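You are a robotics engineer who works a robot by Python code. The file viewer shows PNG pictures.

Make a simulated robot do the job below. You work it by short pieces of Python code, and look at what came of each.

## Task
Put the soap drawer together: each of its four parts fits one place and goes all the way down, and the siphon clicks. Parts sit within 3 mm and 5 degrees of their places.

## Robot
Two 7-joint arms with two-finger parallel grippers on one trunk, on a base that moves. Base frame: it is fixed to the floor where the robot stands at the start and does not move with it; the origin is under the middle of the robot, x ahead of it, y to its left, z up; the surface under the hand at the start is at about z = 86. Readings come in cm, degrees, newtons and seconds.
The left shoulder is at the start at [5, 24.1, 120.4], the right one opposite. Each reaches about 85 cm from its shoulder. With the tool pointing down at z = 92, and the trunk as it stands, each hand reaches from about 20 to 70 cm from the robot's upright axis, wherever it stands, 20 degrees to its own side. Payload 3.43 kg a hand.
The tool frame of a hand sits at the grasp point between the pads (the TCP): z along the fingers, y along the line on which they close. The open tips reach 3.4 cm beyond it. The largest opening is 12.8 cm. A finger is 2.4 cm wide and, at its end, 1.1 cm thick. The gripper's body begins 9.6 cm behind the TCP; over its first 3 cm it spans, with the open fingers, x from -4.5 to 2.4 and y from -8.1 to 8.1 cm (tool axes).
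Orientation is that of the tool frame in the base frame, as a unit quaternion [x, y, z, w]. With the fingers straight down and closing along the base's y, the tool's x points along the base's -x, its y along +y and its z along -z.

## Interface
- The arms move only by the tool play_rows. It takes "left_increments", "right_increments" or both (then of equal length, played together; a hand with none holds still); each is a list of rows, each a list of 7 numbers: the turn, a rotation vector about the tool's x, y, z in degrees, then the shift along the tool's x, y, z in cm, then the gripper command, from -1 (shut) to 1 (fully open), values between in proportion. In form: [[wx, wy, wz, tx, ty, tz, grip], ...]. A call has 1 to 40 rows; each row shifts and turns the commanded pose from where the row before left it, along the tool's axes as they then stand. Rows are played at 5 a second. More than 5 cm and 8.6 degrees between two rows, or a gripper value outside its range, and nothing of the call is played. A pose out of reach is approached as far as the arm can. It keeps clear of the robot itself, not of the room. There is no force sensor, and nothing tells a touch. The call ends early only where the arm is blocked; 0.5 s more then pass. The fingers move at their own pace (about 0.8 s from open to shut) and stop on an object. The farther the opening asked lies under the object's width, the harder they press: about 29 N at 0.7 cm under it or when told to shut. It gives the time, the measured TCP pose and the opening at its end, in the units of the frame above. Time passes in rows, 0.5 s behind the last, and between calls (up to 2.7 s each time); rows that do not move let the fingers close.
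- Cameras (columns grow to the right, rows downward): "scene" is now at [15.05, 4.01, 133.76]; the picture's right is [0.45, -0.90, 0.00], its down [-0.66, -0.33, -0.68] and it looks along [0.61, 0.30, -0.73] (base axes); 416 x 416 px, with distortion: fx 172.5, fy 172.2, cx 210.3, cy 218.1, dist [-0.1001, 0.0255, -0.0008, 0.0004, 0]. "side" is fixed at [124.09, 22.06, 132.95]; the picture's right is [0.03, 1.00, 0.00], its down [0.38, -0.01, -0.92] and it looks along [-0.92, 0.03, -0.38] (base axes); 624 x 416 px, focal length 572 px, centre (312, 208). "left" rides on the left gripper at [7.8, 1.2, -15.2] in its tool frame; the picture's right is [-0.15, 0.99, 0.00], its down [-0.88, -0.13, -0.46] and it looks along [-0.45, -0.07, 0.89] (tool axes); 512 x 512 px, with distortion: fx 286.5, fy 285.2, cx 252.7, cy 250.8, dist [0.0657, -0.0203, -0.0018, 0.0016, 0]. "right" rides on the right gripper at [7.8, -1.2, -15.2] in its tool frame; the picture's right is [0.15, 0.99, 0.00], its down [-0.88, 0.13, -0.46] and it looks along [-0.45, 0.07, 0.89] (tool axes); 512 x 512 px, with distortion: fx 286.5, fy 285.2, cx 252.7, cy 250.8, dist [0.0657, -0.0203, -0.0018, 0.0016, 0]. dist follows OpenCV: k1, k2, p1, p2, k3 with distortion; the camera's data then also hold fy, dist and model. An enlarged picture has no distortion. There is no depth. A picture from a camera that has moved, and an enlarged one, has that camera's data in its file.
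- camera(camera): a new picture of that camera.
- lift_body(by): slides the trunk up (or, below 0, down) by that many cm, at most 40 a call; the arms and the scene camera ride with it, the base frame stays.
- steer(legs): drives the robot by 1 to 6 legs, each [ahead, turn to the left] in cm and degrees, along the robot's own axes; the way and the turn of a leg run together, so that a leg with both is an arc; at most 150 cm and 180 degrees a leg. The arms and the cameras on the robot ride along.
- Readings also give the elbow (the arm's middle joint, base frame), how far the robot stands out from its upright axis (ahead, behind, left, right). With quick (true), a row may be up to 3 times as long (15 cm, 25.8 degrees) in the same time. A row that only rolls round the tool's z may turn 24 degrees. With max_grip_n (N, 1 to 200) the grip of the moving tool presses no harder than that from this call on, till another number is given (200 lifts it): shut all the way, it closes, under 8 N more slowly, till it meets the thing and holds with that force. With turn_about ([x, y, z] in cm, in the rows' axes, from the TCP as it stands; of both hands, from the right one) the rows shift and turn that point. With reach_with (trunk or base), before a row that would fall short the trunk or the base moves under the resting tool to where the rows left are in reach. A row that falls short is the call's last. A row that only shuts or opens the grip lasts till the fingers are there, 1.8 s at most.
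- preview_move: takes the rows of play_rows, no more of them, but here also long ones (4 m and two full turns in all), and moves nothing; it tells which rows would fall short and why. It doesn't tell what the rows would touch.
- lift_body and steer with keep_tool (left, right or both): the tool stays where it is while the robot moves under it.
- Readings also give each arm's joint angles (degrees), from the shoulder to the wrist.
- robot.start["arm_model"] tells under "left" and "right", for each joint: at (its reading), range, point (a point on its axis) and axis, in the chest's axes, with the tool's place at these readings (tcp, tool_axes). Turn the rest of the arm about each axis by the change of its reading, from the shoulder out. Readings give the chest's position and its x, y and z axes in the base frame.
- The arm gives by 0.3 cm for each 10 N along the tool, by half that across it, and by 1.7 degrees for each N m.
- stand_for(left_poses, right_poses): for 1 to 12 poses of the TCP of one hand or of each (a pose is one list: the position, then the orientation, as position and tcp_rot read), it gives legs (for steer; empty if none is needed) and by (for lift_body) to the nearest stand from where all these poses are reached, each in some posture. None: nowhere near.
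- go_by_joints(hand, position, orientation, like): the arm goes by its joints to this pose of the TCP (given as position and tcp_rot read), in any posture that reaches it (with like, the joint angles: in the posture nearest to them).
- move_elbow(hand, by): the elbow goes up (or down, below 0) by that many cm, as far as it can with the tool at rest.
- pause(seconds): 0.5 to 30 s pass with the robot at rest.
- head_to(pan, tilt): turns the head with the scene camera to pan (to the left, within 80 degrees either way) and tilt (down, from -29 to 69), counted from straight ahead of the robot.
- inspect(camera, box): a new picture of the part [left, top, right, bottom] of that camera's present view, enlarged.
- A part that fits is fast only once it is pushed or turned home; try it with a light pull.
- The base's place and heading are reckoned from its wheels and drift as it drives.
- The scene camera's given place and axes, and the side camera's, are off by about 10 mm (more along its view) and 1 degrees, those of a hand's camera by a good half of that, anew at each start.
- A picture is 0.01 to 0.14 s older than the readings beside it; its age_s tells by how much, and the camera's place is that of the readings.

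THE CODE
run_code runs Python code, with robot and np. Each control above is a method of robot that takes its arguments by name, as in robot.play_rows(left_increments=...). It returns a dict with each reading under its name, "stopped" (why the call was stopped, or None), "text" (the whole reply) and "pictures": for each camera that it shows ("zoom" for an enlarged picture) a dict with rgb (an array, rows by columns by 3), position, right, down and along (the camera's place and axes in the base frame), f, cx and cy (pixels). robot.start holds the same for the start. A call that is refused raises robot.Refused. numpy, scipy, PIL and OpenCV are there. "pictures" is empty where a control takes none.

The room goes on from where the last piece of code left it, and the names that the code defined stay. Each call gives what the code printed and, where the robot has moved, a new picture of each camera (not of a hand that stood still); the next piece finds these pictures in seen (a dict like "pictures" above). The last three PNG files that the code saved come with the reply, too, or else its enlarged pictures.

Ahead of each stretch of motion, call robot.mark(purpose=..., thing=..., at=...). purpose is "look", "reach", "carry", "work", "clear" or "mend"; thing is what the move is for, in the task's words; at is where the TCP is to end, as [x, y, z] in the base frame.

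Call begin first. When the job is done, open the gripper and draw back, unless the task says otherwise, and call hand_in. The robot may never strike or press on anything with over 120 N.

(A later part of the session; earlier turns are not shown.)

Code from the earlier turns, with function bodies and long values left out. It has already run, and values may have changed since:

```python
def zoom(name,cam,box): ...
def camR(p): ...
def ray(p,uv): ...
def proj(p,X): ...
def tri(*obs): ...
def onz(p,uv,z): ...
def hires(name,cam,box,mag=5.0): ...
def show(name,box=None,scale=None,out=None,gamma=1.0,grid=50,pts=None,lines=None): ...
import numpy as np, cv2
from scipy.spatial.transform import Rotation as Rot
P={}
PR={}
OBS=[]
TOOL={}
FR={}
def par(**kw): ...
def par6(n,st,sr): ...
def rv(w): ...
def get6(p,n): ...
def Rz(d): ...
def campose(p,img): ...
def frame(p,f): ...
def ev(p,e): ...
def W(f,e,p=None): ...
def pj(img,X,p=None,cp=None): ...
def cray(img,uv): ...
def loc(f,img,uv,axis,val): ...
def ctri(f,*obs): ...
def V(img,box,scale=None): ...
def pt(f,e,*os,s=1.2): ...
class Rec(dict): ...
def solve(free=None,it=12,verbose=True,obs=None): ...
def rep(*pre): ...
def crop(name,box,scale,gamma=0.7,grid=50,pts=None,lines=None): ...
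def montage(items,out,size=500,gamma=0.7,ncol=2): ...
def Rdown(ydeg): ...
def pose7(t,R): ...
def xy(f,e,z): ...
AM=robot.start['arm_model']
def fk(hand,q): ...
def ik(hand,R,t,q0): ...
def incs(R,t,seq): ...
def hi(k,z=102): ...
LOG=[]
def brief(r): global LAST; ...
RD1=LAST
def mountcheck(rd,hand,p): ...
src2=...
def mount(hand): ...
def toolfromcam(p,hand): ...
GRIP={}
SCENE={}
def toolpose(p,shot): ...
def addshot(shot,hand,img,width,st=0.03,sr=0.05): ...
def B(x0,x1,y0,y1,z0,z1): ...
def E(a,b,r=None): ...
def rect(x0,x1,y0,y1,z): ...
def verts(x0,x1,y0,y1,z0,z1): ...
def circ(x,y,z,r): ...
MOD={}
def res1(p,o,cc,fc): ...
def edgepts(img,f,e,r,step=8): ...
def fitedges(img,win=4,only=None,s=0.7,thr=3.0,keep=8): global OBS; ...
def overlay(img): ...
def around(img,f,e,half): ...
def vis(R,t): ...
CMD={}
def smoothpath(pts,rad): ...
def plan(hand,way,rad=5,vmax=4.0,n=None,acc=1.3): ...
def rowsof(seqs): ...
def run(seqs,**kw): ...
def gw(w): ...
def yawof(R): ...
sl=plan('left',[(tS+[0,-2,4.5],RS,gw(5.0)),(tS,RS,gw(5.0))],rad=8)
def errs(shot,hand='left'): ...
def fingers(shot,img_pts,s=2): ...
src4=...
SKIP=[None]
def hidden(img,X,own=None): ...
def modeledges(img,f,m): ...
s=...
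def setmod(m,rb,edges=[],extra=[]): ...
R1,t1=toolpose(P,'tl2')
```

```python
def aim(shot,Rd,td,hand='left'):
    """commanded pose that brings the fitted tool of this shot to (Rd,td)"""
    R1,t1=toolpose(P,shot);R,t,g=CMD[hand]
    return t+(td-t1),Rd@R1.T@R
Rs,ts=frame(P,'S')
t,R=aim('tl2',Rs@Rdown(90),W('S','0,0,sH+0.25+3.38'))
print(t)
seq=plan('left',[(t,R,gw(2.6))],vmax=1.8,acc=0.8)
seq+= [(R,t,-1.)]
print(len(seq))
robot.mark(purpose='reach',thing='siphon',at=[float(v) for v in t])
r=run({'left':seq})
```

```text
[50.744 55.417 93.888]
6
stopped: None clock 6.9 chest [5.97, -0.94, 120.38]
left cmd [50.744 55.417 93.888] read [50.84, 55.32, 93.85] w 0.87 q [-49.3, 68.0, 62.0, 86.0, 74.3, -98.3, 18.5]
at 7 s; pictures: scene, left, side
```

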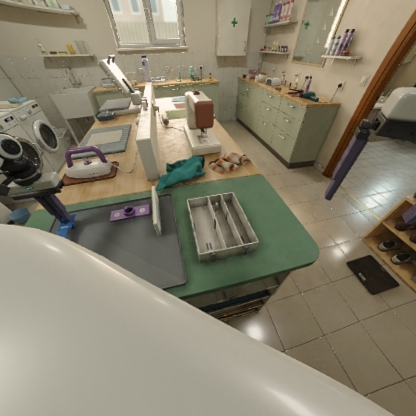

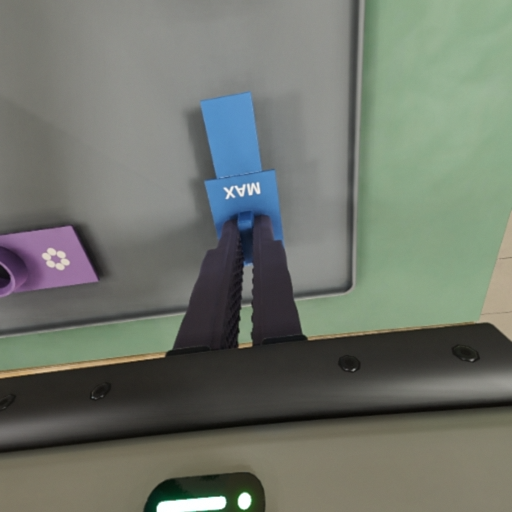

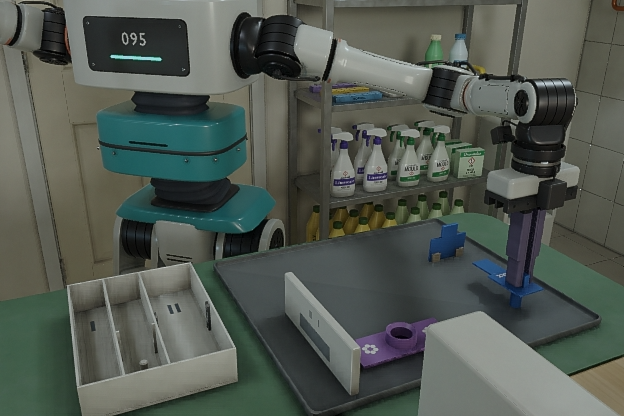

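```python
HAND={}
def inhand(name,R,t,st=0.3,sr=1.5): HAND[name]=(R,np.array(t,float));par6(name,st,sr)
def handpose(p,name):
    R,t=HAND[name];dR,dt=get6(p,name);return R@dR,t+R@dt
def held(name,shot):
    def f(p):
        R,t=toolpose(p,shot);R1,t1=handpose(p,name);return R@R1,t+R@t1
    FR[name+'@'+shot]=f;return name+'@'+shot
hires('L3','left',[0,85,300,305],mag=6)
hires('S3','side',[465,215,565,315],mag=6)
addshot('tl3','left','L3',0.87,st=0.06);errs('tl3')
R1,t1=toolpose(P,'tl3');Rs,ts=frame(P,'S');inhand('hS',R1.T@Rs,R1.T@(ts-t1))
for i in ['L3','S3']: SCENE[i]=[('D','D'),('V','V'),('C','C'),('N','N'),(held('hS','tl3'),'S'),('tl3','hand')]
for w in (12,6,3,2.5):
    print([fitedges(i,win=w if i[0]=='L' else min(w,4)) for i in ['L3','S3']]);solve(free=lambda k:k.startswith(('hS','tl3')),obs=[o for o in OBS if o['img'] in('L3','S3')],verbose=False)
solve();rep('hS','tl3','left');errs('tl3')
def showhand(name):
    R,t=handpose(P,name);print(name,'origin in tool',t,'axes',R.T.round(4).tolist())
showhand('hS')
v1=montage([('L3',[1000,0,1800,1200],overlay('L3')),('S3',[30,130,500,580],overlay('S3'))],'b',size=800,gamma=0.8);
```

```text
L3 15 (1323, 1782, 3) 1734
S3 2 (598, 627, 3) 3413
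tl3 given-cmd [ 0.125 -0.076 -0.064] fit-cmd [ 0.125 -0.076 -0.064] rot [-0.03   0.112  0.122]
[3, 9]
[7, 9]
[8, 9]
[9, 9]
rms 0.2779171256678256 n 6463
   2.9 L0 D 0,dW/2,dH [-2.4 -4.4]
   2.8 H1 D [[0,dW/2,0.5],[0,dW/2,dH]] [-1.  -1.8]
   2.3 H0 S [[(sta0)+tr,(stw/2)-tr,(sth)-tr],[(sta1)-tr,(stw/2)-tr,(sth) [-2.2 -1.8]
   2.2 S0 D dpa,dpb,dph [-2.5  2.7]
   2.0 S0 S sa1,sw/2,sH [ 3.3 -0.6]
   1.8 H0 S [[(sa1)+er,(-sW/2)+er,(sH-st)+er],[(sa2)-er,(-sW/2)+er,(sH-s [-1.1 -1.1]
hS_tx=0.024(0.02) hS_rx=0.498(0.16) hS_ty=-0.110(0.01) hS_ry=-0.137(0.09) hS_tz=0.018(0.11) hS_rz=0.350(0.07)
tl3_tx=-0.000(0.03) tl3_rx=-0.013(0.04) tl3_ty=0.042(0.04) tl3_ry=0.001(0.05) tl3_tz=-0.005(0.03) tl3_rz=-0.041(0.03)
left_tx=0.477(0.02) left_rx=0.355(0.04) left_ty=-0.088(0.04) left_ry=-0.745(0.04) left_tz=-0.048(0.08) left_rz=0.544(0.04)
tl3 given-cmd [ 0.125 -0.076 -0.064] fit-cmd [ 0.109 -0.038 -0.059] rot [-0.019  0.118  0.164]
hS origin in tool [-0.007  0.008  7.282] axes [[-1.0, -0.0009, -0.0006], [-0.0009, 1.0, -0.0068], [0.0006, -0.0068, -1.0]]
at 7 s; pictures: b.png
```

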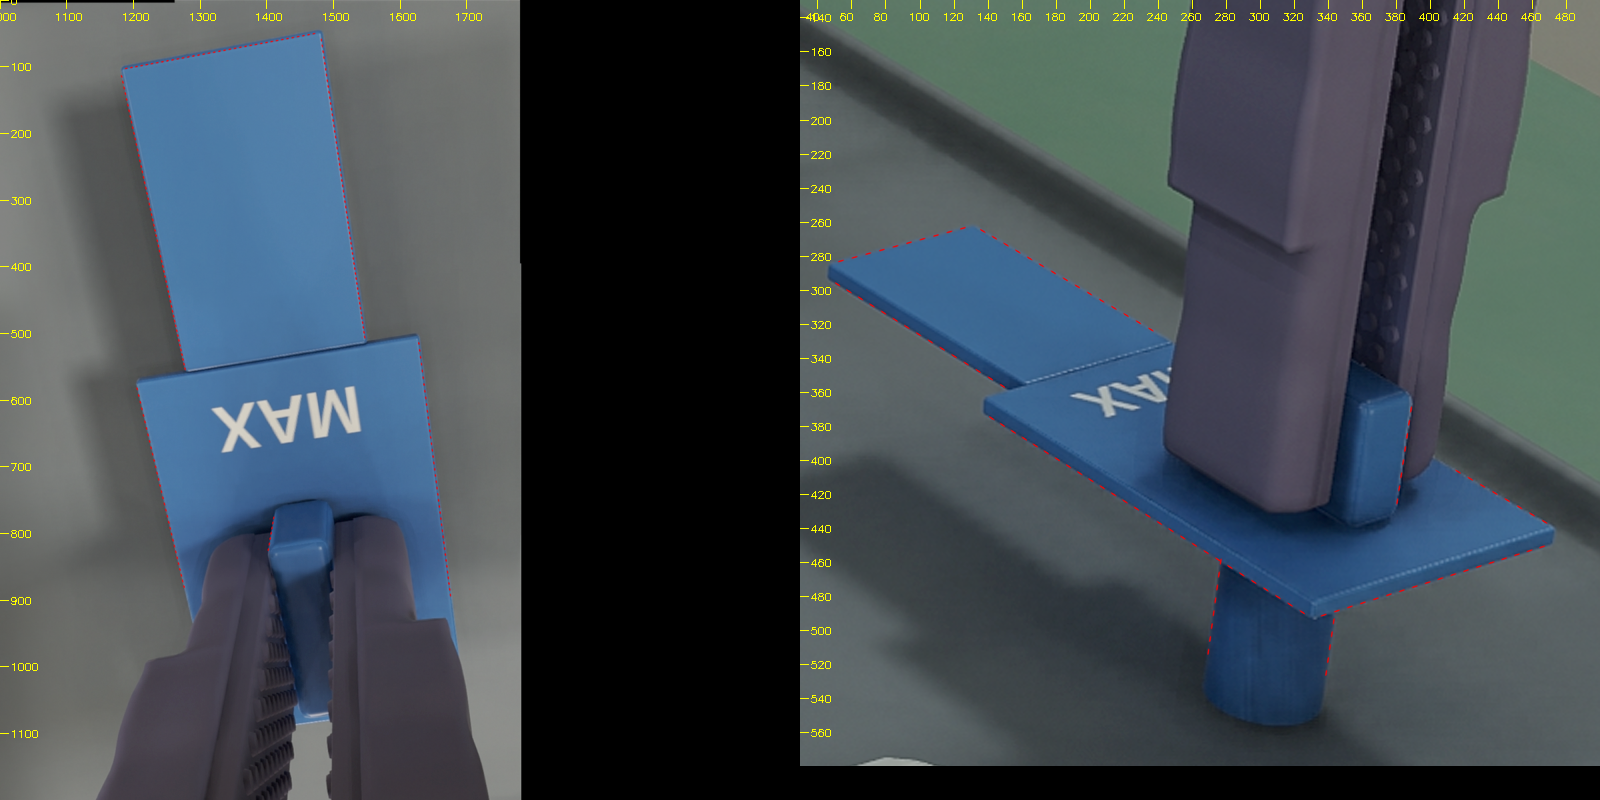

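```python
def tool_for(name,Rp,tp):
    R,t=handpose(P,name);Rt=Rp@R.T;return Rt,tp-Rt@t
RD,tD=frame(P,'D')
Rh,th=tool_for('hS',RD,W('D','dpa,dpb,dph+0.9'))
R0,t0,g=CMD['left']
up=t0.copy();up[2]=102.8;over=th.copy();over[2]=102.8
seq=plan('left',[(up,R0,-1),(over,Rh,-1),(th,Rh,-1)],rad=[4.5,4.5],acc=1.0)
print(len(seq),th,robot.preview_move(**rowsof({'left':seq}))['text'])
print(np.array([s[1] for s in seq]).round(1))
```

```text
21 [67.397  3.654 97.909] left hand would fall short: row 19, 21 (row 19: joint 1, 2 at its end (1 is at the shoulder); short by 2.4 cm and 0.0 degrees; another posture of the arm reaches the last pose; with reach_with the robot looks for a place from which the rows are in reach)
[[ 50.7  55.4  94.5]
 [ 50.7  55.4  96. ]
 [ 50.7  55.4  98.4]
 [ 51.1  54.4 101.6]
 [ 52.1  51.1 102.8]
 [ 53.3  47.5 102.8]
 [ 54.5  43.9 102.8]
 [ 55.6  40.3 102.8]
 [ 56.8  36.7 102.8]
 [ 57.9  33.1 102.8]
 [ 59.1  29.5 102.8]
 [ 60.3  25.9 102.8]
 [ 61.4  22.3 102.8]
 [ 62.6  18.6 102.8]
 [ 63.7  15.  102.8]
 [ 64.9  11.4 102.8]
 [ 66.1   7.8 102.8]
 [ 67.    4.9 101.8]
 [ 67.3   3.8  99.8]
 [ 67.4   3.7  98.4]
 [ 67.4   3.7  97.9]]
at 7 s; pictures: scene, side
```

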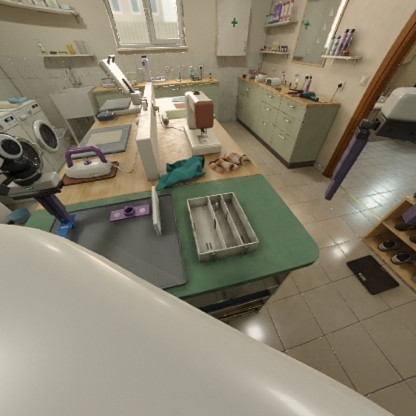

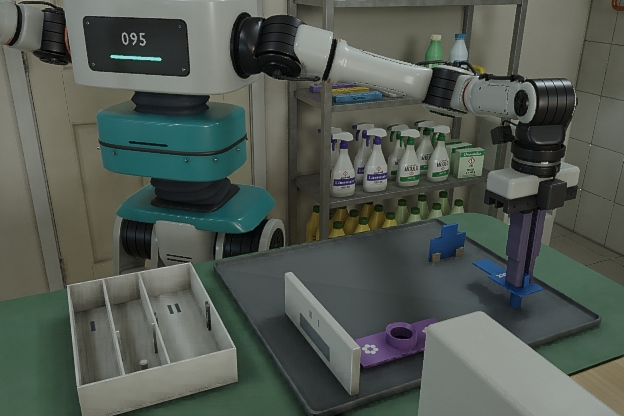

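```python
def pv(seq): return robot.preview_move(**rowsof({'left':seq}))['text'][:150]
tail=lambda seq: seq+[(Rh,th-[0,0,2.5],-1),(Rh,th-[0,0,5.3],-1)]
for z0,mid,zo in [(98.5,(57,38,100),101.5),(98.5,(60,37,101.5),101.5),(98.5,(62,38,101.5),101.5),(99,(56,34,102),101),(98.5,(54,30,102),100.5),(102,(58,30,102),102),(102,(64,30,102),102),(98,(50,32,99),101)]:
    up[2]=z0;over[2]=zo
    seq=plan('left',[(up,R0,-1),(np.array(mid),Rh,-1),(over,Rh,-1),(th,Rh,-1)],rad=[3,10,3],acc=1.0)
    print(z0,mid,zo,len(seq),pv(tail(seq)))
print(LAST['left_elbow'])
```

```text
98.5 (57, 38, 100) 101.5 20 left hand would fall short: row 18, 19, 21, 22 (row 18: joint 1, 2 at its end (1 is at the shoulder); short by 1.9 cm and 0.0 degrees; another posture
98.5 (60, 37, 101.5) 101.5 20 left hand would fall short: row 18, 19, 21, 22 (row 18: joint 1, 2 at its end (1 is at the shoulder); short by 2.0 cm and 0.0 degrees; another posture
98.5 (62, 38, 101.5) 101.5 20 left hand would fall short: row 18, 19, 21, 22 (row 18: joint 1, 2 at its end (1 is at the shoulder); short by 2.1 cm and 0.0 degrees; another posture
99 (56, 34, 102) 101 20 left hand would fall short: row 18, 19, 21, 22 (row 18: joint 1, 2 at its end (1 is at the shoulder); short by 1.5 cm and 0.0 degrees; another posture
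98.5 (54, 30, 102) 100.5 20 left hand would fall short: row 18, 19, 21, 22 (row 18: joint 1, 2 at its end (1 is at the shoulder); short by 1.3 cm and 0.0 degrees; another posture
102 (58, 30, 102) 102 20 left hand would fall short: row 18, 20, 21, 22 (row 18: joint 1, 2 at its end (1 is at the shoulder); short by 2.2 cm and 0.0 degrees; another posture
102 (64, 30, 102) 102 21 left hand would fall short: row 19, 22, 23 (row 19: joint 1, 2 at its end (1 is at the shoulder); short by 2.4 cm and 0.0 degrees; another posture of 
98 (50, 32, 99) 101 20 left hand would fall short: row 18, 19, 21, 22 (row 18: joint 1, 2 at its end (1 is at the shoulder); short by 1.3 cm and 0.0 degrees; another posture
[21.29, 50.38, 113.03]
at 7 s; pictures: scene, side
```

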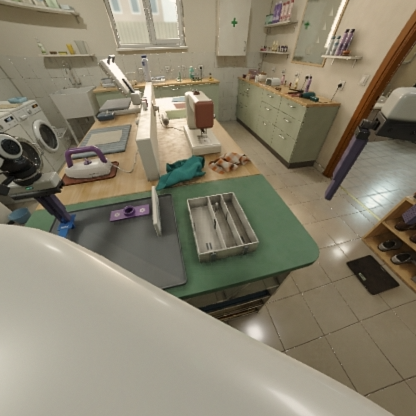

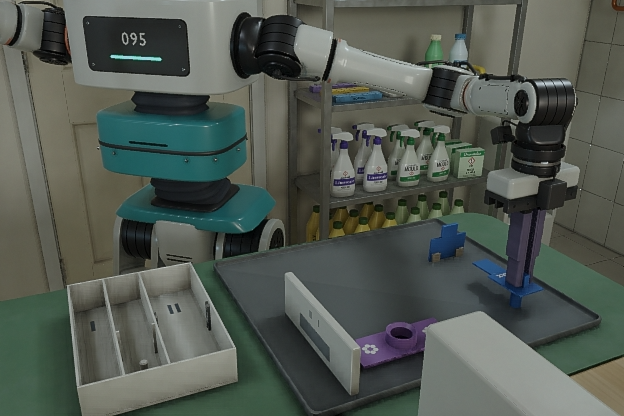

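```python
Cx=np.array(LAST['chest axes']).T;Cp=np.array(LAST['chest position']);qn=np.array(LAST['left_joint angles'])
def fkw(q,hand='left'):
    R,t,p=fk(hand,q);return Cx@R,Cx@t+Cp,p@Cx.T+Cp
def ikw(R,t,q0,hand='left'): return ik(hand,Cx.T@R,Cx.T@(t-Cp),np.array(q0,float))
for zu,zo in [(100,101),(102.5,102.5)]:
    up[2]=zu;over[2]=zo
    q=qn
    for z in np.linspace(t0[2],zu,6): q,e=ikw(R0,np.r_[t0[:2],z],q)
    print('up',q.round())
    for like in ([75,30,-58,78,72,-108,80],[90,33,-80,78,85,-100,80],[105,30,-100,78,95,-90,80]):
        q1,e=ikw(Rh,over,like);print(' end',q1.round(),round(e,2),fkw(q1)[2][3].round())
        for s in np.linspace(0,1,9):
            R,t,p=fkw(q+s*(q1-q));print('    ',t.round(1),'tilt',np.degrees(np.arccos(-R[2,2])).round(),'yaw',yawof(R).round(),'tube z',(t+R[:,2]*7.3)[2].round(1),'elbow',p[3].round())
```

```text
up [ -48.   71.   71.   86.   74. -108.   18.]
 end [  77.   31.  -59.   71.   71. -109.   75.] 0.0 [ 49.  25. 115.]
     [ 50.7  55.4 100. ] tilt 1.0 yaw 113.0 tube z 92.7 elbow [ 22.  51. 114.]
     [50.5 52.4 94.3] tilt 7.0 yaw 121.0 tube z 87.0 elbow [ 23.  49. 110.]
     [52.  46.8 89.3] tilt 15.0 yaw 126.0 tube z 82.3 elbow [ 25.  47. 106.]
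     [54.6 39.1 86.2] tilt 22.0 yaw 128.0 tube z 79.4 elbow [ 28.  45. 103.]
     [57.9 30.3 85.4] tilt 26.0 yaw 126.0 tube z 78.8 elbow [ 32.  41. 102.]
     [60.9 21.6 87. ] tilt 26.0 yaw 122.0 tube z 80.4 elbow [ 37.  37. 102.]
     [63.5 13.8 90.4] tilt 22.0 yaw 117.0 tube z 83.6 elbow [ 42.  33. 105.]
     [65.5  7.6 95.2] tilt 13.0 yaw 113.0 tube z 88.1 elbow [ 46.  29. 109.]
     [ 67.4   3.7 101. ] tilt 0.0 yaw 112.0 tube z 93.7 elbow [ 49.  25. 115.]
 end [ 89.  34. -79.  71.  86. -99.  77.] 0.0 [ 49.  27. 120.]
     [ 50.7  55.4 100. ] tilt 1.0 yaw 113.0 tube z 92.7 elbow [ 22.  51. 114.]
     [51.3 51.1 93.9] tilt 9.0 yaw 120.0 tube z 86.7 elbow [ 23.  49. 110.]
     [53.4 44.2 89. ] tilt 17.0 yaw 124.0 tube z 82.1 elbow [ 25.  47. 107.]
     [56.3 35.4 86.4] tilt 25.0 yaw 125.0 tube z 79.8 elbow [ 29.  44. 104.]
     [59.3 25.8 86.3] tilt 28.0 yaw 123.0 tube z 79.9 elbow [ 34.  41. 103.]
     [61.7 17.  88.4] tilt 28.0 yaw 119.0 tube z 81.9 elbow [ 39.  37. 104.]
     [63.4  9.9 91.7] tilt 23.0 yaw 114.0 tube z 85.0 elbow [ 44.  33. 108.]
     [65.1  5.3 95.9] tilt 13.0 yaw 111.0 tube z 88.8 elbow [ 47.  30. 113.]
     [ 67.4   3.7 101. ] tilt 0.0 yaw 112.0 tube z 93.7 elbow [ 49.  27. 120.]
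 end [100.  34. -99.  71.  99. -89.  76.] 0.0 [ 48.  27. 125.]
     [ 50.7  55.4 100. ] tilt 1.0 yaw 113.0 tube z 92.7 elbow [ 22.  51. 114.]
     [51.9 49.9 93.3] tilt 10.0 yaw 119.0 tube z 86.1 elbow [ 23.  49. 110.]
     [54.4 41.5 88.4] tilt 21.0 yaw 122.0 tube z 81.6 elbow [ 26.  47. 106.]
     [57.4 31.2 86.2] tilt 28.0 yaw 122.0 tube z 79.8 elbow [ 30.  44. 104.]
     [59.9 20.7 86.8] tilt 33.0 yaw 119.0 tube z 80.7 elbow [ 36.  40. 104.]
     [61.4 11.7 89.3] tilt 32.0 yaw 114.0 tube z 83.1 elbow [ 41.  36. 106.]
     [62.4  5.4 92.5] tilt 25.0 yaw 109.0 tube z 85.9 elbow [ 45.  33. 111.]
     [64.2  2.7 96.1] tilt 15.0 yaw 108.0 tube z 89.1 elbow [ 48.  29. 117.]
     [ 67.4   3.7 101. ] tilt 0.0 yaw 112.0 tube z 93.7 elbow [ 48.  27. 125.]
up [ -48.   72.   74.   85.   74. -112.   18.]
 end [  79.   30.  -58.   71.   72. -110.   75.] 0.0 [ 49.  25. 116.]
     [ 50.7  55.4 102.5] tilt 1.0 yaw 113.0 tube z 95.2 elbow [ 23.  51. 115.]
     [50.4 52.9 96.6] tilt 7.0 yaw 121.0 tube z 89.4 elbow [ 23.  50. 111.]
     [51.8 47.6 91.4] tilt 15.0 yaw 127.0 tube z 84.4 elbow [ 25.  48. 107.]
     [54.6 40.1 87.9] tilt 22.0 yaw 129.0 tube z 81.2 elbow [ 28.  45. 104.]
     [57.9 31.3 86.9] tilt 26.0 yaw 127.0 tube z 80.4 elbow [ 33.  41. 102.]
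     [61.1 22.3 88.4] tilt 26.0 yaw 123.0 tube z 81.8 elbow [ 38.  37. 103.]
     [63.7 14.3 91.8] tilt 22.0 yaw 118.0 tube z 85.0 elbow [ 42.  33. 105.]
     [65.6  7.9 96.6] tilt 13.0 yaw 113.0 tube z 89.5 elbow [ 46.  29. 110.]
     [ 67.4   3.7 102.5] tilt 0.0 yaw 112.0 tube z 95.2 elbow [ 49.  25. 116.]
 end [  90.   34.  -79.   71.   87. -100.   77.] 0.0 [ 49.  27. 121.]
     [ 50.7  55.4 102.5] tilt 1.0 yaw 113.0 tube z 95.2 elbow [ 23.  51. 115.]
     [51.2 51.7 96.3] tilt 8.0 yaw 120.0 tube z 89.1 elbow [ 24.  49. 111.]
     [53.3 45.1 91.1] tilt 17.0 yaw 124.0 tube z 84.2 elbow [ 26.  47. 107.]
     [56.4 36.5 88.2] tilt 25.0 yaw 126.0 tube z 81.6 elbow [ 30.  45. 105.]
     [59.4 26.9 87.9] tilt 29.0 yaw 123.0 tube z 81.5 elbow [ 34.  41. 104.]
     [61.9 17.8 89.8] tilt 29.0 yaw 119.0 tube z 83.4 elbow [ 39.  37. 105.]
     [63.7 10.4 93.2] tilt 23.0 yaw 114.0 tube z 86.5 elbow [ 44.  33. 108.]
     [65.3  5.5 97.4] tilt 14.0 yaw 111.0 tube z 90.3 elbow [ 47.  30. 114.]
     [ 67.4   3.7 102.5] tilt 0.0 yaw 112.0 tube z 95.2 elbow [ 49.  27. 121.]
 end [101.  34. -99.  71. 100. -90.  76.] 0.0 [ 48.  27. 125.]
     [ 50.7  55.4 102.5] tilt 1.0 yaw 113.0 tube z 95.2 elbow [ 23.  51. 115.]
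     [51.8 50.5 95.7] tilt 10.0 yaw 119.0 tube z 88.5 elbow [ 24.  49. 111.]
     [54.4 42.5 90.5] tilt 20.0 yaw 122.0 tube z 83.7 elbow [ 26.  47. 107.]
     [57.5 32.4 88. ] tilt 28.0 yaw 122.0 tube z 81.6 elbow [ 31.  44. 105.]
     [60.1 21.9 88.4] tilt 33.0 yaw 120.0 tube z 82.2 elbow [ 36.  40. 104.]
     [61.7 12.6 90.7] tilt 32.0 yaw 114.0 tube z 84.5 elbow [ 41.  36. 107.]
     [62.8  6.  94. ] tilt 26.0 yaw 109.0 tube z 87.4 elbow [ 45.  33. 111.]
     [64.3  2.9 97.6] tilt 15.0 yaw 107.0 tube z 90.6 elbow [ 48.  29. 118.]
     [ 67.4   3.7 102.5] tilt 0.0 yaw 112.0 tube z 95.2 elbow [ 48.  27. 125.]
at 7 s; pictures: none, as the robot has not moved
```

```python
lo_,hi_=np.array(AM['left']['range']).T
def jac(q):
    R,t,p=fk('left',q);J=np.zeros((6,7))
    for i in range(7):
        q2=q.copy();q2[i]+=0.01;R2,t2,_=fk('left',q2);J[:3,i]=(t2-t)/0.01;J[3:,i]=Rot.from_matrix(R2@R.T).as_rotvec()*30/0.01
    return R,t,J
def sim(q,seq,sub=3):
    q=np.array(q,float);out=[]
    for R,t,g in seq:
        for k in range(sub+2):
            R1,t1,J=jac(q);e=np.r_[Cx.T@(t-Cp)-t1,Rot.from_matrix(Cx.T@R@R1.T).as_rotvec()*30]*(1/max(1,sub-k))
            act=np.ones(7,bool)
            for _ in range(3):
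                Ja=J*act;dq=Ja.T@np.linalg.solve(Ja@Ja.T+1e-5*np.eye(6),e);bad=((q+dq<lo_+1)&(dq<0))|((q+dq>hi_-1)&(dq>0))
                if not bad.any(): break
                act&=~bad
            q=np.clip(q+np.clip(dq,-15,15),lo_+1,hi_-1)
        out.append(np.r_[q,np.linalg.norm(fkw(q)[1]-t)])
    return np.array(out)
sv=CMD['left'];CMD['left']=(*TOOL['tl1'],1.);print(sim(RD1['left_joint angles'],sl)[-1].round(1),'real',LOG[1]['left_joint angles']);CMD['left']=sv
for way,rad in [([(*t0[:2],102.8),(*th[:2],102.8)],[4.5,4.5]),([(*t0[:2],97.6),(62,44,96.5),(63,31,102),(*th[:2],101)],[1.5,6,5,3]),([(*t0[:2],97.6),(66,48,97),(66,33,102),(*th[:2],101)],[1.5,6,5,3]),([(*t0[:2],97.6),(52,40,95),(46,20,96),(*th[:2],102)],[1.5,6,5,3])]:
    seq=plan('left',[(np.array(w),Rh if i else R0,-1) for i,w in enumerate(way)]+[(th,Rh,-1)],rad=rad,acc=1.0)
    o=sim(qn,seq);print(way,pv(tail(seq)));print(o[::2].round())
```

```text
[ -55.2   71.5   71.6   84.2   77.7 -103.6   18.6    0. ] real [-47.7, 70.7, 67.2, 83.9, 74.9, -106.1, 17.6]
[(np.float64(50.7437828516904), np.float64(55.41686605390279), 102.8), (np.float64(67.39693283723685), np.float64(3.6536900674788035), 102.8)] left hand would fall short: row 19, 21, 22, 23 (row 19: joint 1, 2 at its end (1 is at the shoulder); short by 2.4 cm and 0.0 degrees; another posture
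[[ -49.   68.   63.   86.   74.  -99.   18.    0.]
 [ -49.   70.   69.   86.   74. -106.   18.    0.]
 [ -47.   74.   71.   91.   78. -111.   26.    0.]
 [ -47.   80.   65.   98.   85. -107.   40.    0.]
 [ -49.   90.   60.  101.   91. -101.   52.    0.]
 [ -53.  101.   59.  101.   97.  -93.   62.    0.]
 [ -58.  114.   59.   97.  102.  -87.   68.    0.]
 [ -62.  127.   61.   90.  106.  -84.   73.    0.]
 [ -64.  141.   59.   79.  112.  -81.   74.    0.]
 [ -64.  146.   54.   79.  116.  -72.   75.    2.]
 [ -64.  146.   51.   80.  116.  -68.   75.    2.]]
[(np.float64(50.7437828516904), np.float64(55.41686605390279), 97.6), (62, 44, 96.5), (63, 31, 102), (np.float64(67.39693283723685), np.float64(3.6536900674788035), 101)] left hand would fall short: row 18, 19, 21, 22 (row 18: joint 1, 2 at its end (1 is at the shoulder); short by 1.7 cm and 0.0 degrees; another posture
[[ -49.   68.   63.   86.   74.  -99.   18.    0.]
 [ -48.   71.   65.   86.   76. -103.   20.    0.]
 [ -48.   82.   55.   84.   84.  -96.   28.    0.]
 [ -52.   94.   49.   82.   93.  -88.   36.    0.]
 [ -52.  102.   50.   87.   98.  -88.   46.    0.]
 [ -54.  111.   52.   90.  102.  -86.   56.    0.]
 [ -58.  122.   54.   88.  107.  -82.   64.    0.]
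 [ -63.  134.   56.   83.  110.  -79.   70.    0.]
 [ -65.  144.   56.   78.  114.  -76.   73.    1.]
 [ -65.  144.   53.   81.  114.  -70.   76.    2.]]
[(np.float64(50.7437828516904), np.float64(55.41686605390279), 97.6), (66, 48, 97), (66, 33, 102), (np.float64(67.39693283723685), np.float64(3.6536900674788035), 101)] left hand would fall short: row 19, 20, 22, 23 (row 19: joint 1, 2 at its end (1 is at the shoulder); short by 1.8 cm and 0.0 degrees; another posture
[[ -49.   68.   63.   86.   74.  -99.   18.    0.]
 [ -48.   72.   65.   85.   76. -103.   19.    0.]
 [ -49.   86.   54.   75.   86.  -93.   23.    0.]
 [ -57.  102.   48.   65.  100.  -85.   24.    0.]
 [ -56.  107.   49.   72.  101.  -86.   35.    0.]
 [ -55.  112.   51.   79.  104.  -86.   47.    0.]
 [ -58.  120.   52.   83.  107.  -83.   57.    0.]
 [ -61.  130.   54.   82.  110.  -80.   64.    0.]
 [ -64.  141.   56.   77.  114.  -78.   70.    0.]
 [ -65.  145.   55.   79.  114.  -73.   75.    2.]
 [ -65.  145.   52.   81.  114.  -69.   75.    2.]]
[(np.float64(50.7437828516904), np.float64(55.41686605390279), 97.6), (52, 40, 95), (46, 20, 96), (np.float64(67.39693283723685), np.float64(3.6536900674788035), 102)] left hand would fall short: row 20, 22, 23, 24 (row 20: joint 1, 2 at its end (1 is at the shoulder); short by 2.0 cm and 0.0 degrees; another posture
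[[ -49.   68.   63.   86.   74.  -99.   18.    0.]
 [ -49.   69.   67.   89.   75. -104.   21.    0.]
 [ -48.   70.   61.  100.   78. -102.   33.    0.]
 [ -48.   74.   54.  110.   82.  -98.   47.    0.]
 [ -48.   79.   50.  121.   85.  -95.   63.    0.]
 [ -49.   89.   47.  130.   88.  -89.   80.    0.]
 [ -52.  108.   48.  127.   95.  -78.   91.    0.]
 [ -56.  123.   52.  113.  103.  -75.   88.    0.]
 [ -61.  135.   56.   96.  109.  -75.   82.    0.]
 [ -65.  145.   57.   79.  114.  -76.   76.    1.]
 [ -65.  145.   52.   81.  115.  -70.   75.    2.]]
at 7 s; pictures: scene, side
```

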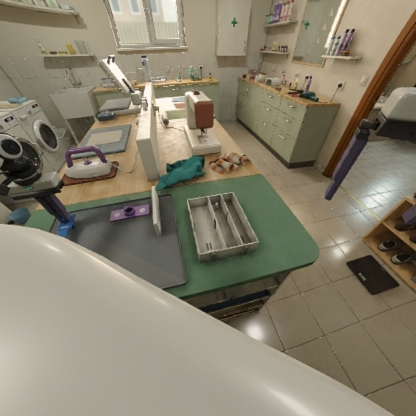

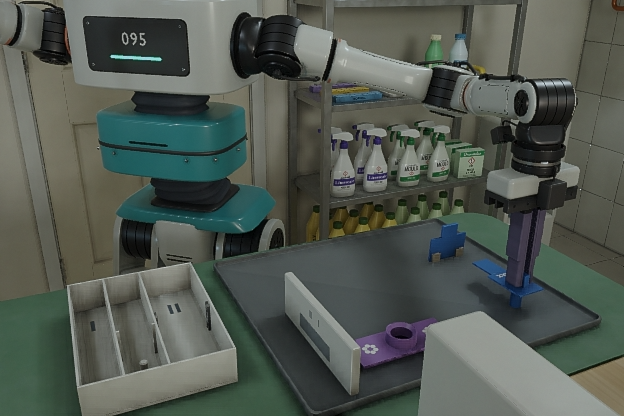

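```python
def elbow(q,by):
    q=np.array(q,float);R,t,p=fkw(q);z0=p[3,2]
    for _ in range(400):
        _,_,J=jac(q);n=np.linalg.svd(J)[2][-1]
        if (fkw(q+0.1*n)[2][3,2]-fkw(q)[2][3,2])*by<0:n=-n
        q2=sim(q+n*1.0,[(R,t,0)],sub=0)[0,:7]
        if (q2<lo_+2).any() or (q2>hi_-2).any(): break
        q=q2
        if (fkw(q)[2][3,2]-z0)/by>=1: break
    return q
seqA=plan('left',[(np.r_[t0[:2],102.3],R0,-1),(np.r_[th[:2],102.3],Rh,-1),(th,Rh,-1)],rad=[4.5,4.5],acc=1.0)
seqB=plan('left',[(np.r_[t0[:2],98.0],R0,-1),(np.array([57,34,102.2]),Rh,-1),(np.r_[th[:2],102],Rh,-1),(th,Rh,-1)],rad=[2,8,4.5],acc=1.0)
for by in (-3,-5,-7,-9,-12):
    q=elbow(qn,by);print(by,q.round(),fkw(q)[2][3].round(1))
    for seq in (seqA,seqB):
        o=sim(q,seq);print(o[[3,6,9,12,15,-1]].round())
```

```text
-3 [ -35.   65.   56.   86.   67. -105.   16.] [ 21.9  49.4 110. ]
[[ -40.   71.   67.   88.   73. -113.   20.    0.]
 [ -39.   81.   56.   99.   84. -107.   42.    0.]
 [ -45.   99.   49.  101.   97.  -93.   59.    0.]
 [ -54.  120.   51.   95.  106.  -82.   69.    0.]
 [ -63.  141.   56.   81.  113.  -79.   73.    0.]
 [ -65.  144.   52.   82.  114.  -69.   75.    2.]]
[[ -33.   69.   57.   92.   71. -111.   24.    0.]
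 [ -30.   80.   45.  101.   84. -106.   45.    0.]
 [ -36.  103.   38.  102.  100.  -89.   60.    0.]
 [ -49.  124.   43.   95.  111.  -77.   68.    0.]
 [ -59.  143.   49.   81.  119.  -75.   71.    0.]
 [ -64.  145.   51.   82.  116.  -68.   75.    2.]]
-5 [ -26.   62.   54.   86.   61. -109.   14.] [ 22.7  48.5 108. ]
[[ -39.   71.   66.   88.   72. -113.   20.    0.]
 [ -38.   81.   56.   99.   84. -107.   42.    0.]
 [ -44.   99.   48.  101.   97.  -93.   59.    0.]
 [ -53.  120.   51.   95.  107.  -82.   69.    0.]
 [ -62.  141.   56.   81.  114.  -78.   73.    0.]
 [ -64.  145.   52.   82.  115.  -68.   75.    2.]]
[[ -27.   67.   55.   92.   68. -114.   23.    0.]
 [ -22.   79.   39.  101.   82. -108.   44.    0.]
 [ -30.  105.   30.  102.  103.  -86.   59.    0.]
 [ -45.  126.   37.   95.  114.  -74.   67.    0.]
 [ -57.  145.   45.   81.  122.  -72.   70.    0.]
 [ -64.  145.   51.   82.  116.  -68.   75.    2.]]
-7 [ -20.   59.   53.   86.   56. -113.   11.] [ 23.5  47.6 106.3]
[[ -38.   71.   66.   88.   72. -114.   20.    0.]
 [ -37.   80.   55.   99.   84. -107.   42.    0.]
 [ -43.   99.   47.  101.   97.  -92.   59.    0.]
 [ -53.  121.   50.   95.  107.  -81.   69.    0.]
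 [ -62.  141.   55.   81.  114.  -78.   73.    0.]
 [ -64.  145.   51.   82.  115.  -68.   75.    2.]]
[[ -27.   67.   55.   92.   68. -114.   23.    0.]
 [ -21.   79.   39.  101.   82. -108.   44.    0.]
 [ -30.  105.   29.  102.  103.  -86.   59.    0.]
 [ -45.  126.   37.   95.  114.  -74.   67.    0.]
 [ -57.  145.   45.   81.  122.  -72.   70.    0.]
 [ -64.  145.   50.   82.  116.  -68.   75.    2.]]
-9 [ -20.   59.   53.   86.   56. -113.   11.] [ 23.5  47.6 106.3]
[[ -38.   71.   66.   88.   72. -114.   20.    0.]
 [ -37.   80.   55.   99.   84. -107.   42.    0.]
 [ -43.   99.   47.  101.   97.  -92.   59.    0.]
 [ -53.  121.   50.   95.  107.  -81.   69.    0.]
 [ -62.  141.   55.   81.  114.  -78.   73.    0.]
 [ -64.  145.   51.   82.  115.  -68.   75.    2.]]
[[ -27.   67.   55.   92.   68. -114.   23.    0.]
 [ -21.   79.   39.  101.   82. -108.   44.    0.]
 [ -30.  105.   29.  102.  103.  -86.   59.    0.]
 [ -45.  126.   37.   95.  114.  -74.   67.    0.]
 [ -57.  145.   45.   81.  122.  -72.   70.    0.]
 [ -64.  145.   50.   82.  116.  -68.   75.    2.]]
-12 [ -20.   59.   53.   86.   56. -113.   11.] [ 23.5  47.6 106.3]
[[ -38.   71.   66.   88.   72. -114.   20.    0.]
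 [ -37.   80.   55.   99.   84. -107.   42.    0.]
 [ -43.   99.   47.  101.   97.  -92.   59.    0.]
 [ -53.  121.   50.   95.  107.  -81.   69.    0.]
 [ -62.  141.   55.   81.  114.  -78.   73.    0.]
 [ -64.  145.   51.   82.  115.  -68.   75.    2.]]
[[ -27.   67.   55.   92.   68. -114.   23.    0.]
 [ -21.   79.   39.  101.   82. -108.   44.    0.]
 [ -30.  105.   29.  102.  103.  -86.   59.    0.]
 [ -45.  126.   37.   95.  114.  -74.   67.    0.]
 [ -57.  145.   45.   81.  122.  -72.   70.    0.]
 [ -64.  145.   50.   82.  116.  -68.   75.    2.]]
at 7 s; pictures: none, as the robot has not moved
```

```python
def planfrom(start,way,**kw):
    sv=CMD['left'];CMD['left']=start;s=plan('left',way,**kw);CMD['left']=sv;return s
Rn=Rdown(113.3);R22=Rdown(21.7)
def rest(q):
    st=(Rh,th,0);out=[]
    for nm,way in [('Sd',[(th-[0,0,4.5],Rh,0)]),('Np',[(th+[0,0,1],Rh,0),(xy('N','0,0,0',100),Rn,0),(xy('N','0,0,0',94.8),Rn,0)]),('Nd',[(xy('N','0,0,0',101),Rn,0),(xy('D','-1.4,0,0',101),R22,0),(xy('D','-1.4,0,0',94.5),R22,0)]),
       ('Vp',[(xy('D','-1.4,0,0',99),R22,0),(np.array([49,33,99]),R22,0),(xy('V','0,0,0',99),R22,0),(xy('V','0,0,0',94.5),R22,0)]),('Vd',[(xy('V','0,0,0',99),R22,0),(np.array([48,33,102]),R22,0),(xy('D','12,5,0',102),R22,0),(xy('D','12,5,0',94.5),R22,0)]),
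       ('Cp',[(xy('D','12,5,0',99),R22,0),(xy('C','0,0,0',97),R22,0),(xy('C','0,0,0',91),R22,0)]),('Cd',[(xy('C','0,0,0',97),R22,0),(xy('D','7.4,-1.5,0',99),Rh,0),(xy('D','7.4,-1.5,0',95),Rh,0)])]:
        s=planfrom(st,way);o=sim(q,s);q=o[-1,:7];st=s[-1];print('   ',nm,q.round(),'maxerr',o[:,7].max().round(1),'margin',np.minimum(o[:,:7]-lo_,hi_-o[:,:7]).min(0).round())
best=None
for mid in [(54,45,97.5),(55.5,41,98),(56.5,38,99),(56,40,102)]:
    s1=plan('left',[(np.r_[t0[:2],mid[2]+0.5],R0,-1),(np.array(mid),Rh,-1)],rad=2,acc=1.0);q1=sim(qn,s1)[-1,:7]
    s2=planfrom(s1[-1],[(np.array([59,30,102.2]),Rh,-1),(np.r_[th[:2],102],Rh,-1),(th,Rh,-1)],rad=[4,4.5],acc=1.)
    print(mid,q1.round(),fkw(q1)[2][3].round(1))
    for by in (-4,-6,-8):
        q=elbow(q1,by);o=sim(q,s2);print('  ',by,q.round(),fkw(q)[2][3].round(1),'->',o[4].round(),o[-1].round(),o[:,7].max().round(1))
        if o[-1,0]>0 and best is None: best=o[-1,:7]
if best is not None: rest(best)
```

```text
(54, 45, 97.5) [ -48.   77.   58.   97.   83. -100.   36.] [ 24.8  50.4 115.9]
   -4 [ -24.   71.   43.   97.   75. -109.   34.] [ 25.6  49.3 111.8] -> [-23.  96.  26. 101.  96. -92.  54.   0.] [-63. 145.  49.  82. 117. -67.  75.   2.] 2.4
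   -6 [ -16.   68.   40.   97.   71. -113.   33.] [ 26.2  48.5 110. ] -> [ -9. 105.   4. 101. 104. -82.  52.   0.] [-64. 145.  50.  82. 116. -68.  75.   2.] 2.4
   -8 [ -16.   68.   40.   97.   71. -113.   33.] [ 26.2  48.5 110. ] -> [ -9. 105.   4. 101. 104. -82.  52.   0.] [-64. 145.  50.  82. 116. -68.  75.   2.] 2.4
(55.5, 41, 98) [-48.  82.  55.  99.  86. -97.  43.] [ 27.   50.1 117.8]
   -4 [ -18.   76.   33.   99.   79. -106.   42.] [ 27.6  49.3 113.8] -> [-26. 108.  23. 101. 105. -83.  57.   0.] [-64. 144.  52.  82. 115. -68.  75.   2.] 2.3
   -6 [ -10.   72.   29.   99.   75. -110.   41.] [ 28.1  48.5 111.6] -> [  41.   72.  -21.  101.   80. -113.   58.    0.] [  72.   30.  -56.   72.   67. -108.   74.    0.] 0.0
   -8 [  -6.   70.   27.   99.   72. -113.   40.] [ 28.4  48.  110.4] -> [  41.   71.  -20.  101.   79. -114.   58.    0.] [  72.   30.  -56.   72.   67. -108.   74.    0.] 0.0
(56.5, 38, 99) [-49.  87.  55. 100.  89. -96.  48.] [ 28.8  49.6 119.5]
   -4 [  -6.   80.   19.  100.   82. -104.   47.] [ 29.4  49.  115.3] -> [-29. 118.  20. 100. 113. -75.  59.   0.] [-62. 146.  47.  82. 118. -66.  74.   2.] 2.4
   -6 [   0.   76.   17.  100.   79. -108.   47.] [ 29.7  48.4 113.4] -> [  52.   68.  -31.  100.   80. -114.   63.    0.] [  72.   30.  -56.   72.   67. -108.   74.    0.] 0.0
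   -8 [   5.   72.   16.  100.   75. -113.   46.] [ 30.2  47.6 111.3] -> [  52.   68.  -31.  100.   80. -114.   63.    0.] [  72.   30.  -56.   72.   67. -108.   74.    0.] 0.0
(56, 40, 102) [ -49.   85.   61.   99.   89. -102.   45.] [ 28.2  49.8 119.1]
   -4 [  -6.   79.   26.   99.   82. -111.   44.] [ 29.2  49.  115.1] -> [-26. 112.  20. 100. 109. -79.  57.   0.] [-63. 146.  48.  81. 117. -67.  74.   2.] 2.2
   -6 [  -2.   77.   24.   99.   80. -113.   44.] [ 29.5  48.7 114.1] -> [-25. 113.  18. 100. 110. -78.  57.   0.] [-65. 145.  52.  81. 115. -69.  75.   2.] 2.2
   -8 [  -2.   77.   24.   99.   80. -113.   44.] [ 29.5  48.7 114.1] -> [-25. 113.  18. 100. 110. -78.  57.   0.] [-65. 145.  52.  81. 115. -69.  75.   2.] 2.2
    Sd [  68.   30.  -57.   72.   65. -103.   73.] maxerr 0.0 margin [98. 53. 90. 70. 98.  8. 98.]
    Np [  53.   68.  -47.   98.   78. -100.   66.] maxerr 0.0 margin [99. 53. 90. 46. 85.  4. 98.]
    Nd [  65.   31.  -66.  114.   74. -108.   26.] maxerr 0.0 margin [ 99.  53.  81.  29.  81.   1. 106.]
    Vp [ 62. 137. -87. 122.  99. -65. -66.] maxerr 0.0 margin [102.   9.  60.  15.  61.   3. 105.]
    Vd [  63.   44.  -58.  103.   73. -106.    1.] maxerr 0.0 margin [102.   9.  61.  18.  60.   1. 105.]
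    Cp [ 48.  82. -53.  91.  84. -85. -42.] maxerr 0.0 margin [104.  65.  90.  39.  79.   5. 130.]
    Cd [  63.   31.  -58.   99.   69. -110.   98.] maxerr 0.0 margin [104.  54.  89.  37.  79.   2.  74.]
at 7 s; pictures: none, as the robot has not moved
```

```python
def pv(seq): return robot.preview_move(**rowsof({'left':seq}))['text'][:170]
print('long',pv([(R0,np.r_[t0[:2],102],-1),(Rh,th,-1),(Rh,th-[0,0,5.3],-1)]))
print('long low',pv([(Rh,th-[0,0,5.3],-1)]))
for nm,way,rad in [('diag',[(np.r_[t0[:2],98.0],R0),(np.array([59,30,102.]),Rh)],[2,6]),('near',[(np.r_[t0[:2],97.5],R0),(np.array([48,36,95.5]),Rh),(np.array([45,17,96.]),Rh),(np.array([55,10,101.]),Rh)],[2,8,8,6])]:
  for vm in (4.8,2.5):
    seq=plan('left',[(t,R,-1) for t,R in way]+[(th+[0,0,3],Rh,-1),(th,Rh,-1)],rad=rad+[3],acc=1.5,vmax=vm)
    print(nm,vm,len(seq),pv(tail(seq)[:40]))
# sensitivity of the elbow plan, with the wrist kept low a little longer
for mid in [(56.5,38,98),(57,37,98.5),(59,40,98),(61,42,98),(54,35,98)]:
    s1=plan('left',[(np.r_[t0[:2],98.5],R0,-1),(np.array(mid),Rh,-1)],rad=2,acc=1.0);q1=sim(qn,s1)[-1,:7]
    print(mid,q1.round(),fkw(q1)[2][3].round(1))
    for by in (-6,-8,-10):
        q=elbow(q1,by);out=[]
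        for w in [(59,30,101.8),(54,27,101.8),(50,24,100)]:
            s2=planfrom(s1[-1],[(np.array(w),Rh,-1),(np.r_[th[:2],101.5],Rh,-1),(th,Rh,-1)],rad=[4,4.5],acc=1.);o=sim(q,s2);out.append((int(o[-1,0]),int(o[:,1].max())))
        print('  ',by,q.round(),fkw(q)[2][3].round(1),out)
```

```text
long left hand would fall short: row 2, 3 (row 2: joint 1, 2 at its end (1 is at the shoulder); short by 2.4 cm and 0.0 degrees; another posture of the arm reaches the last po
long low every row is in reach
diag 4.8 16 left hand would fall short: row 14, 15, 17, 18 (row 14: joint 1, 2 at its end (1 is at the shoulder); short by 0.5 cm and 0.0 degrees; another posture of the arm reaches 
diag 2.5 26 left hand would fall short: row 24, 25, 27, 28 (row 24: joint 1, 2 at its end (1 is at the shoulder); short by 0.6 cm and 0.0 degrees; another posture of the arm reaches 
near 4.8 18 left hand would fall short: row 16, 17, 19, 20 (row 16: joint 1, 2 at its end (1 is at the shoulder); short by 0.6 cm and 0.0 degrees; another posture of the arm reaches 
near 2.5 30 left hand would fall short: row 28, 29, 31, 32 (row 28: joint 1, 2 at its end (1 is at the shoulder); short by 0.6 cm and 0.0 degrees; another posture of the arm reaches 
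(56.5, 38, 98) [-49.  87.  53. 101.  89. -94.  48.] [ 28.7  49.6 119.3]
   -6 [  -2.   76.   17.  101.   78. -107.   47.] [ 29.5  48.5 113.2] [(71, 79), (72, 78), (72, 77)]
   -8 [   3.   71.   17.  101.   74. -111.   45.] [ 29.9  47.6 111.1] [(71, 72), (72, 72), (72, 71)]
   -10 [   4.   70.   17.  101.   73. -113.   45.] [ 30.1  47.3 110.4] [(71, 71), (72, 72), (72, 70)]
(57, 37, 98.5) [-49.  89.  53. 100.  90. -94.  50.] [ 29.5  49.3 120. ]
   -6 [   4.   77.   10.  100.   80. -106.   48.] [ 30.3  48.3 113.9] [(71, 77), (72, 77), (72, 76)]
   -8 [   7.   73.   11.  100.   76. -111.   47.] [ 30.7  47.6 111.8] [(71, 72), (72, 72), (72, 72)]
   -10 [   9.   71.   12.  100.   74. -113.   47.] [ 30.9  47.1 110.8] [(71, 70), (72, 72), (72, 70)]
(59, 40, 98) [-50.  91.  52.  92.  91. -92.  43.] [ 30.2  49.  120.6]
   -6 [-64.  90.  66.  92.  91. -92.  43.] [ 30.2  49.  120.5] [(-64, 145), (-64, 145), (-64, 145)]
   -8 [-64.  90.  66.  92.  91. -92.  43.] [ 30.2  49.  120.5] [(-64, 145), (-64, 145), (-64, 145)]
   -10 [-64.  90.  66.  92.  91. -92.  43.] [ 30.2  49.  120.5] [(-64, 145), (-64, 145), (-64, 145)]
(61, 42, 98) [-52.  94.  51.  84.  93. -90.  38.] [ 31.5  48.4 121.6]
   -6 [-63.  93.  64.  84.  92. -90.  38.] [ 31.5  48.5 121.2] [(-64, 143), (-64, 145), (-64, 145)]
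   -8 [-63.  93.  64.  84.  92. -90.  38.] [ 31.5  48.5 121.2] [(-64, 143), (-64, 145), (-64, 145)]
   -10 [-63.  93.  64.  84.  92. -90.  38.] [ 31.5  48.5 121.2] [(-64, 143), (-64, 145), (-64, 145)]
(54, 35, 98) [-48.  84.  54. 109.  88. -96.  55.] [ 27.9  49.9 118.5]
   -6 [  -8.   74.   22.  109.   80. -108.   54.] [ 28.6  48.6 112.5] [(71, 81), (72, 86), (72, 83)]
   -8 [  -2.   70.   20.  109.   76. -113.   53.] [ 29.   47.8 110.4] [(71, 73), (72, 74), (72, 71)]
   -10 [  -2.   70.   20.  109.   76. -113.   53.] [ 29.   47.8 110.4] [(71, 73), (72, 74), (72, 71)]
at 7 s; pictures: scene, side
```

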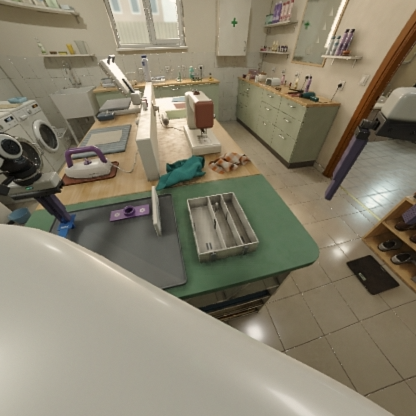

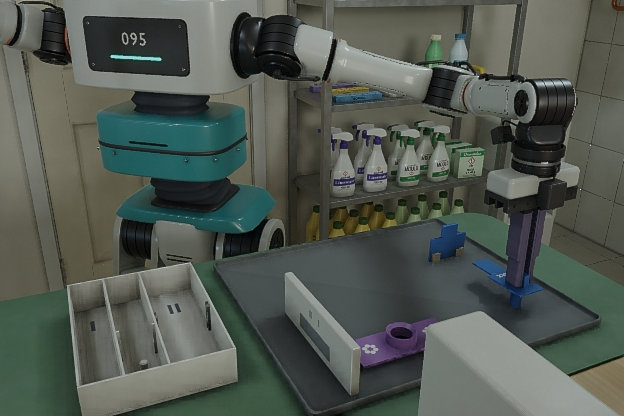

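```python
s1=plan('left',[(np.r_[t0[:2],98.8],R0,-1),(np.array([55.8,37.5,98.3]),Rh,-1)],rad=1.8,acc=1.0)
print(len(s1),pv(s1),sim(qn,s1)[-1].round())
robot.mark(purpose='carry',thing='siphon',at=[float(v) for v in th])
r=run({'left':s1});print(r['left_elbow'])
q=np.array(r['left_joint angles'])
s2=plan('left',[(np.array([57.5,30,102.2]),Rh,-1),(np.r_[th[:2],102],Rh,-1),(th,Rh,-1)],rad=[4,4.5],acc=1.)
for by in (-5,-6,-7,-8):
    qq=elbow(q,by);o=sim(qq,s2);print(by,qq.round(),o[-1].round(),o[:,1].max().round())
print(pv(tail(s2)))
```

```text
10 every row is in reach [-49.  86.  54. 103.  89. -95.  49.   0.]
stopped: None clock 9.2 chest [6.0, -0.93, 120.08]
left cmd [55.8 37.5 98.3] read [55.86, 37.36, 98.29] w 0.87 q [-48.5, 86.0, 53.9, 102.9, 88.7, -95.7, 50.1]
[28.49, 49.82, 119.05]
-5 [  -6.   77.   20.  103.   81. -106.   49.] [-63. 145.  49.  82. 116. -67.  75.   2.] 145.0
-6 [  -3.   75.   19.  103.   79. -108.   49.] [  72.   30.  -56.   72.   67. -107.   74.    0.] 80.0
-7 [  -0.   73.   18.  103.   77. -110.   48.] [  72.   30.  -56.   72.   67. -107.   74.    0.] 76.0
-8 [   2.   71.   18.  103.   75. -113.   48.] [  72.   30.  -56.   72.   67. -107.   74.    0.] 73.0
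every row is in reach
at 9 s; pictures: scene, left, side
```

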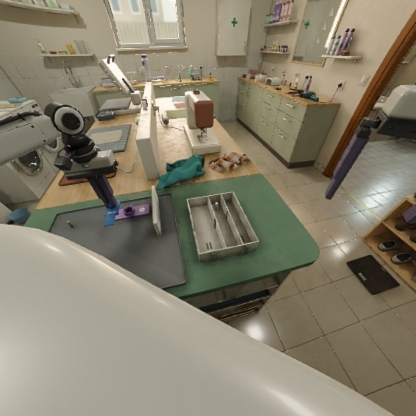

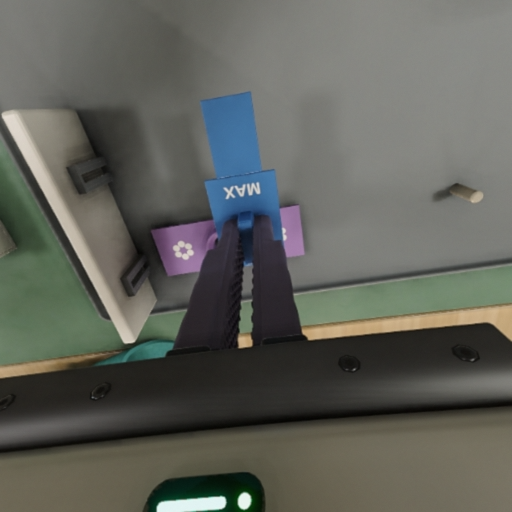

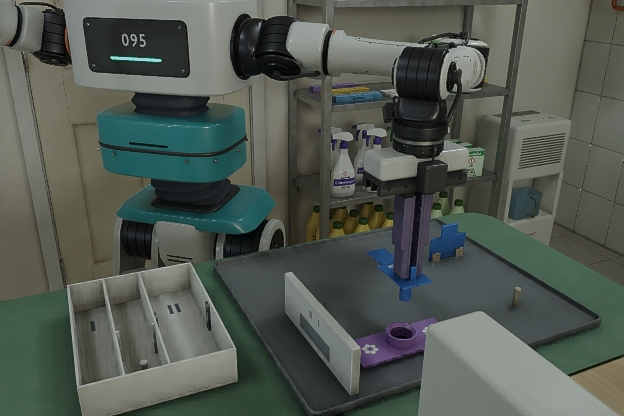

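```python
hires('L4','left',[0,85,310,350],mag=6)
hires('S4','side',[355,230,445,310],mag=6)
addshot('tl4','left','L4',0.87,st=0.06);errs('tl4')
for i in ['L4','S4']: SCENE[i]=[('V','V'),('C','C'),('N','N'),(held('hS','tl4'),'S'),('tl4','hand')]
def refit(imgs,pre,wins=(10,5,3,2.5),only=None):
    for w in wins:
        n=[fitedges(i,win=w if i[0]=='L' else min(w,5),only=only) for i in imgs];solve(free=lambda k:k.startswith(pre),obs=[o for o in OBS if o['img'] in imgs],verbose=False)
    print(n)
refit(['L4','S4'],('tl4',));solve();rep('hS','tl4','left','N','n','k');errs('tl4');showhand('hS')
ext=[(Rh,th+[0,0,1],0),(Rn,xy('N','0,0,0',100),0),(Rn,xy('N','0,0,0',94.8),0),(Rn,xy('N','0,0,0',101),0),(R22,xy('D','-1.4,0,0',101),0),(R22,xy('D','-1.4,0,0',94.5),0)]
print(len(s2),pv(tail(s2)+ext));print(pv(s2+[(Rh,th+[1,-4,0],0)]));print(pv(s2+[(Rh,th+[-3,-10,0],0)]))
v1=montage([('L4',[300,350,750,800]),('L4',[600,950,1050,1400])],'a',size=800,gamma=0.6)
v2=montage([('L4',None,overlay('L4'))],'b',size=1000,gamma=0.8);v3=montage([('S4',None,overlay('S4'))],'c',size=900,gamma=0.7)
```

```text
L4 20 (1580, 1826, 3) 1719
S4 2 (478, 627, 3) 3413
tl4 given-cmd [ 0.02  -0.121 -0.064] fit-cmd [ 0.02  -0.121 -0.064] rot [0.22  0.031 0.06 ]
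[26, 12]
rms 0.2768539667297084 n 7100
   2.9 L0 D 0,dW/2,dH [-2.4 -4.4]
   2.8 H1 D [[0,dW/2,0.5],[0,dW/2,dH]] [-1.  -1.8]
   2.3 H0 S [[(sta0)+tr,(stw/2)-tr,(sth)-tr],[(sta1)-tr,(stw/2)-tr,(sth) [-2.2 -1.8]
   2.2 S0 D dpa,dpb,dph [-2.5  2.7]
   2.0 S0 S sa1,sw/2,sH [ 3.3 -0.6]
   1.9 H0 S [[(sa1)+er,(-sW/2)+er,(sH-st)+er],[(sa2)-er,(-sW/2)+er,(sH-s [-1.1 -1.2]
hS_tx=0.019(0.02) hS_rx=0.444(0.11) hS_ty=-0.107(0.01) hS_ry=-0.100(0.06) hS_tz=0.027(0.11) hS_rz=0.417(0.05)
tl4_tx=-0.020(0.03) tl4_rx=0.016(0.04) tl4_ty=-0.042(0.03) tl4_ry=-0.000(0.03) tl4_tz=-0.036(0.03) tl4_rz=-0.036(0.03)
left_tx=0.472(0.02) left_rx=0.353(0.04) left_ty=-0.089(0.04) left_ry=-0.733(0.04) left_tz=-0.052(0.08) left_rz=0.528(0.04)
Nx=61.101(0.03) Ny=24.937(0.03) Nyaw=113.337(0.04) Nry=-0.015(0.07)
nW=19.994(0.02) nH=6.677(0.07) nt=1.207(0.01) nr=0.297(0.02)
kb=5.000(0.00) kw=1.044(0.00) kd=0.646(0.00) kh=4.703(0.07) kb0=0.002(0.01)
tl4 given-cmd [ 0.02  -0.121 -0.064] fit-cmd [ 0.054 -0.153 -0.028] rot [0.205 0.026 0.096]
hS origin in tool [-0.002  0.01   7.273] axes [[-1.0, 0.0003, 0.0], [0.0003, 1.0, -0.0059], [-0.0, -0.0059, -1.0]]
14 every row is in reach
every row is in reach
every row is in reach
at 9 s; pictures: scene, side, a.png, b.png, c.png
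```

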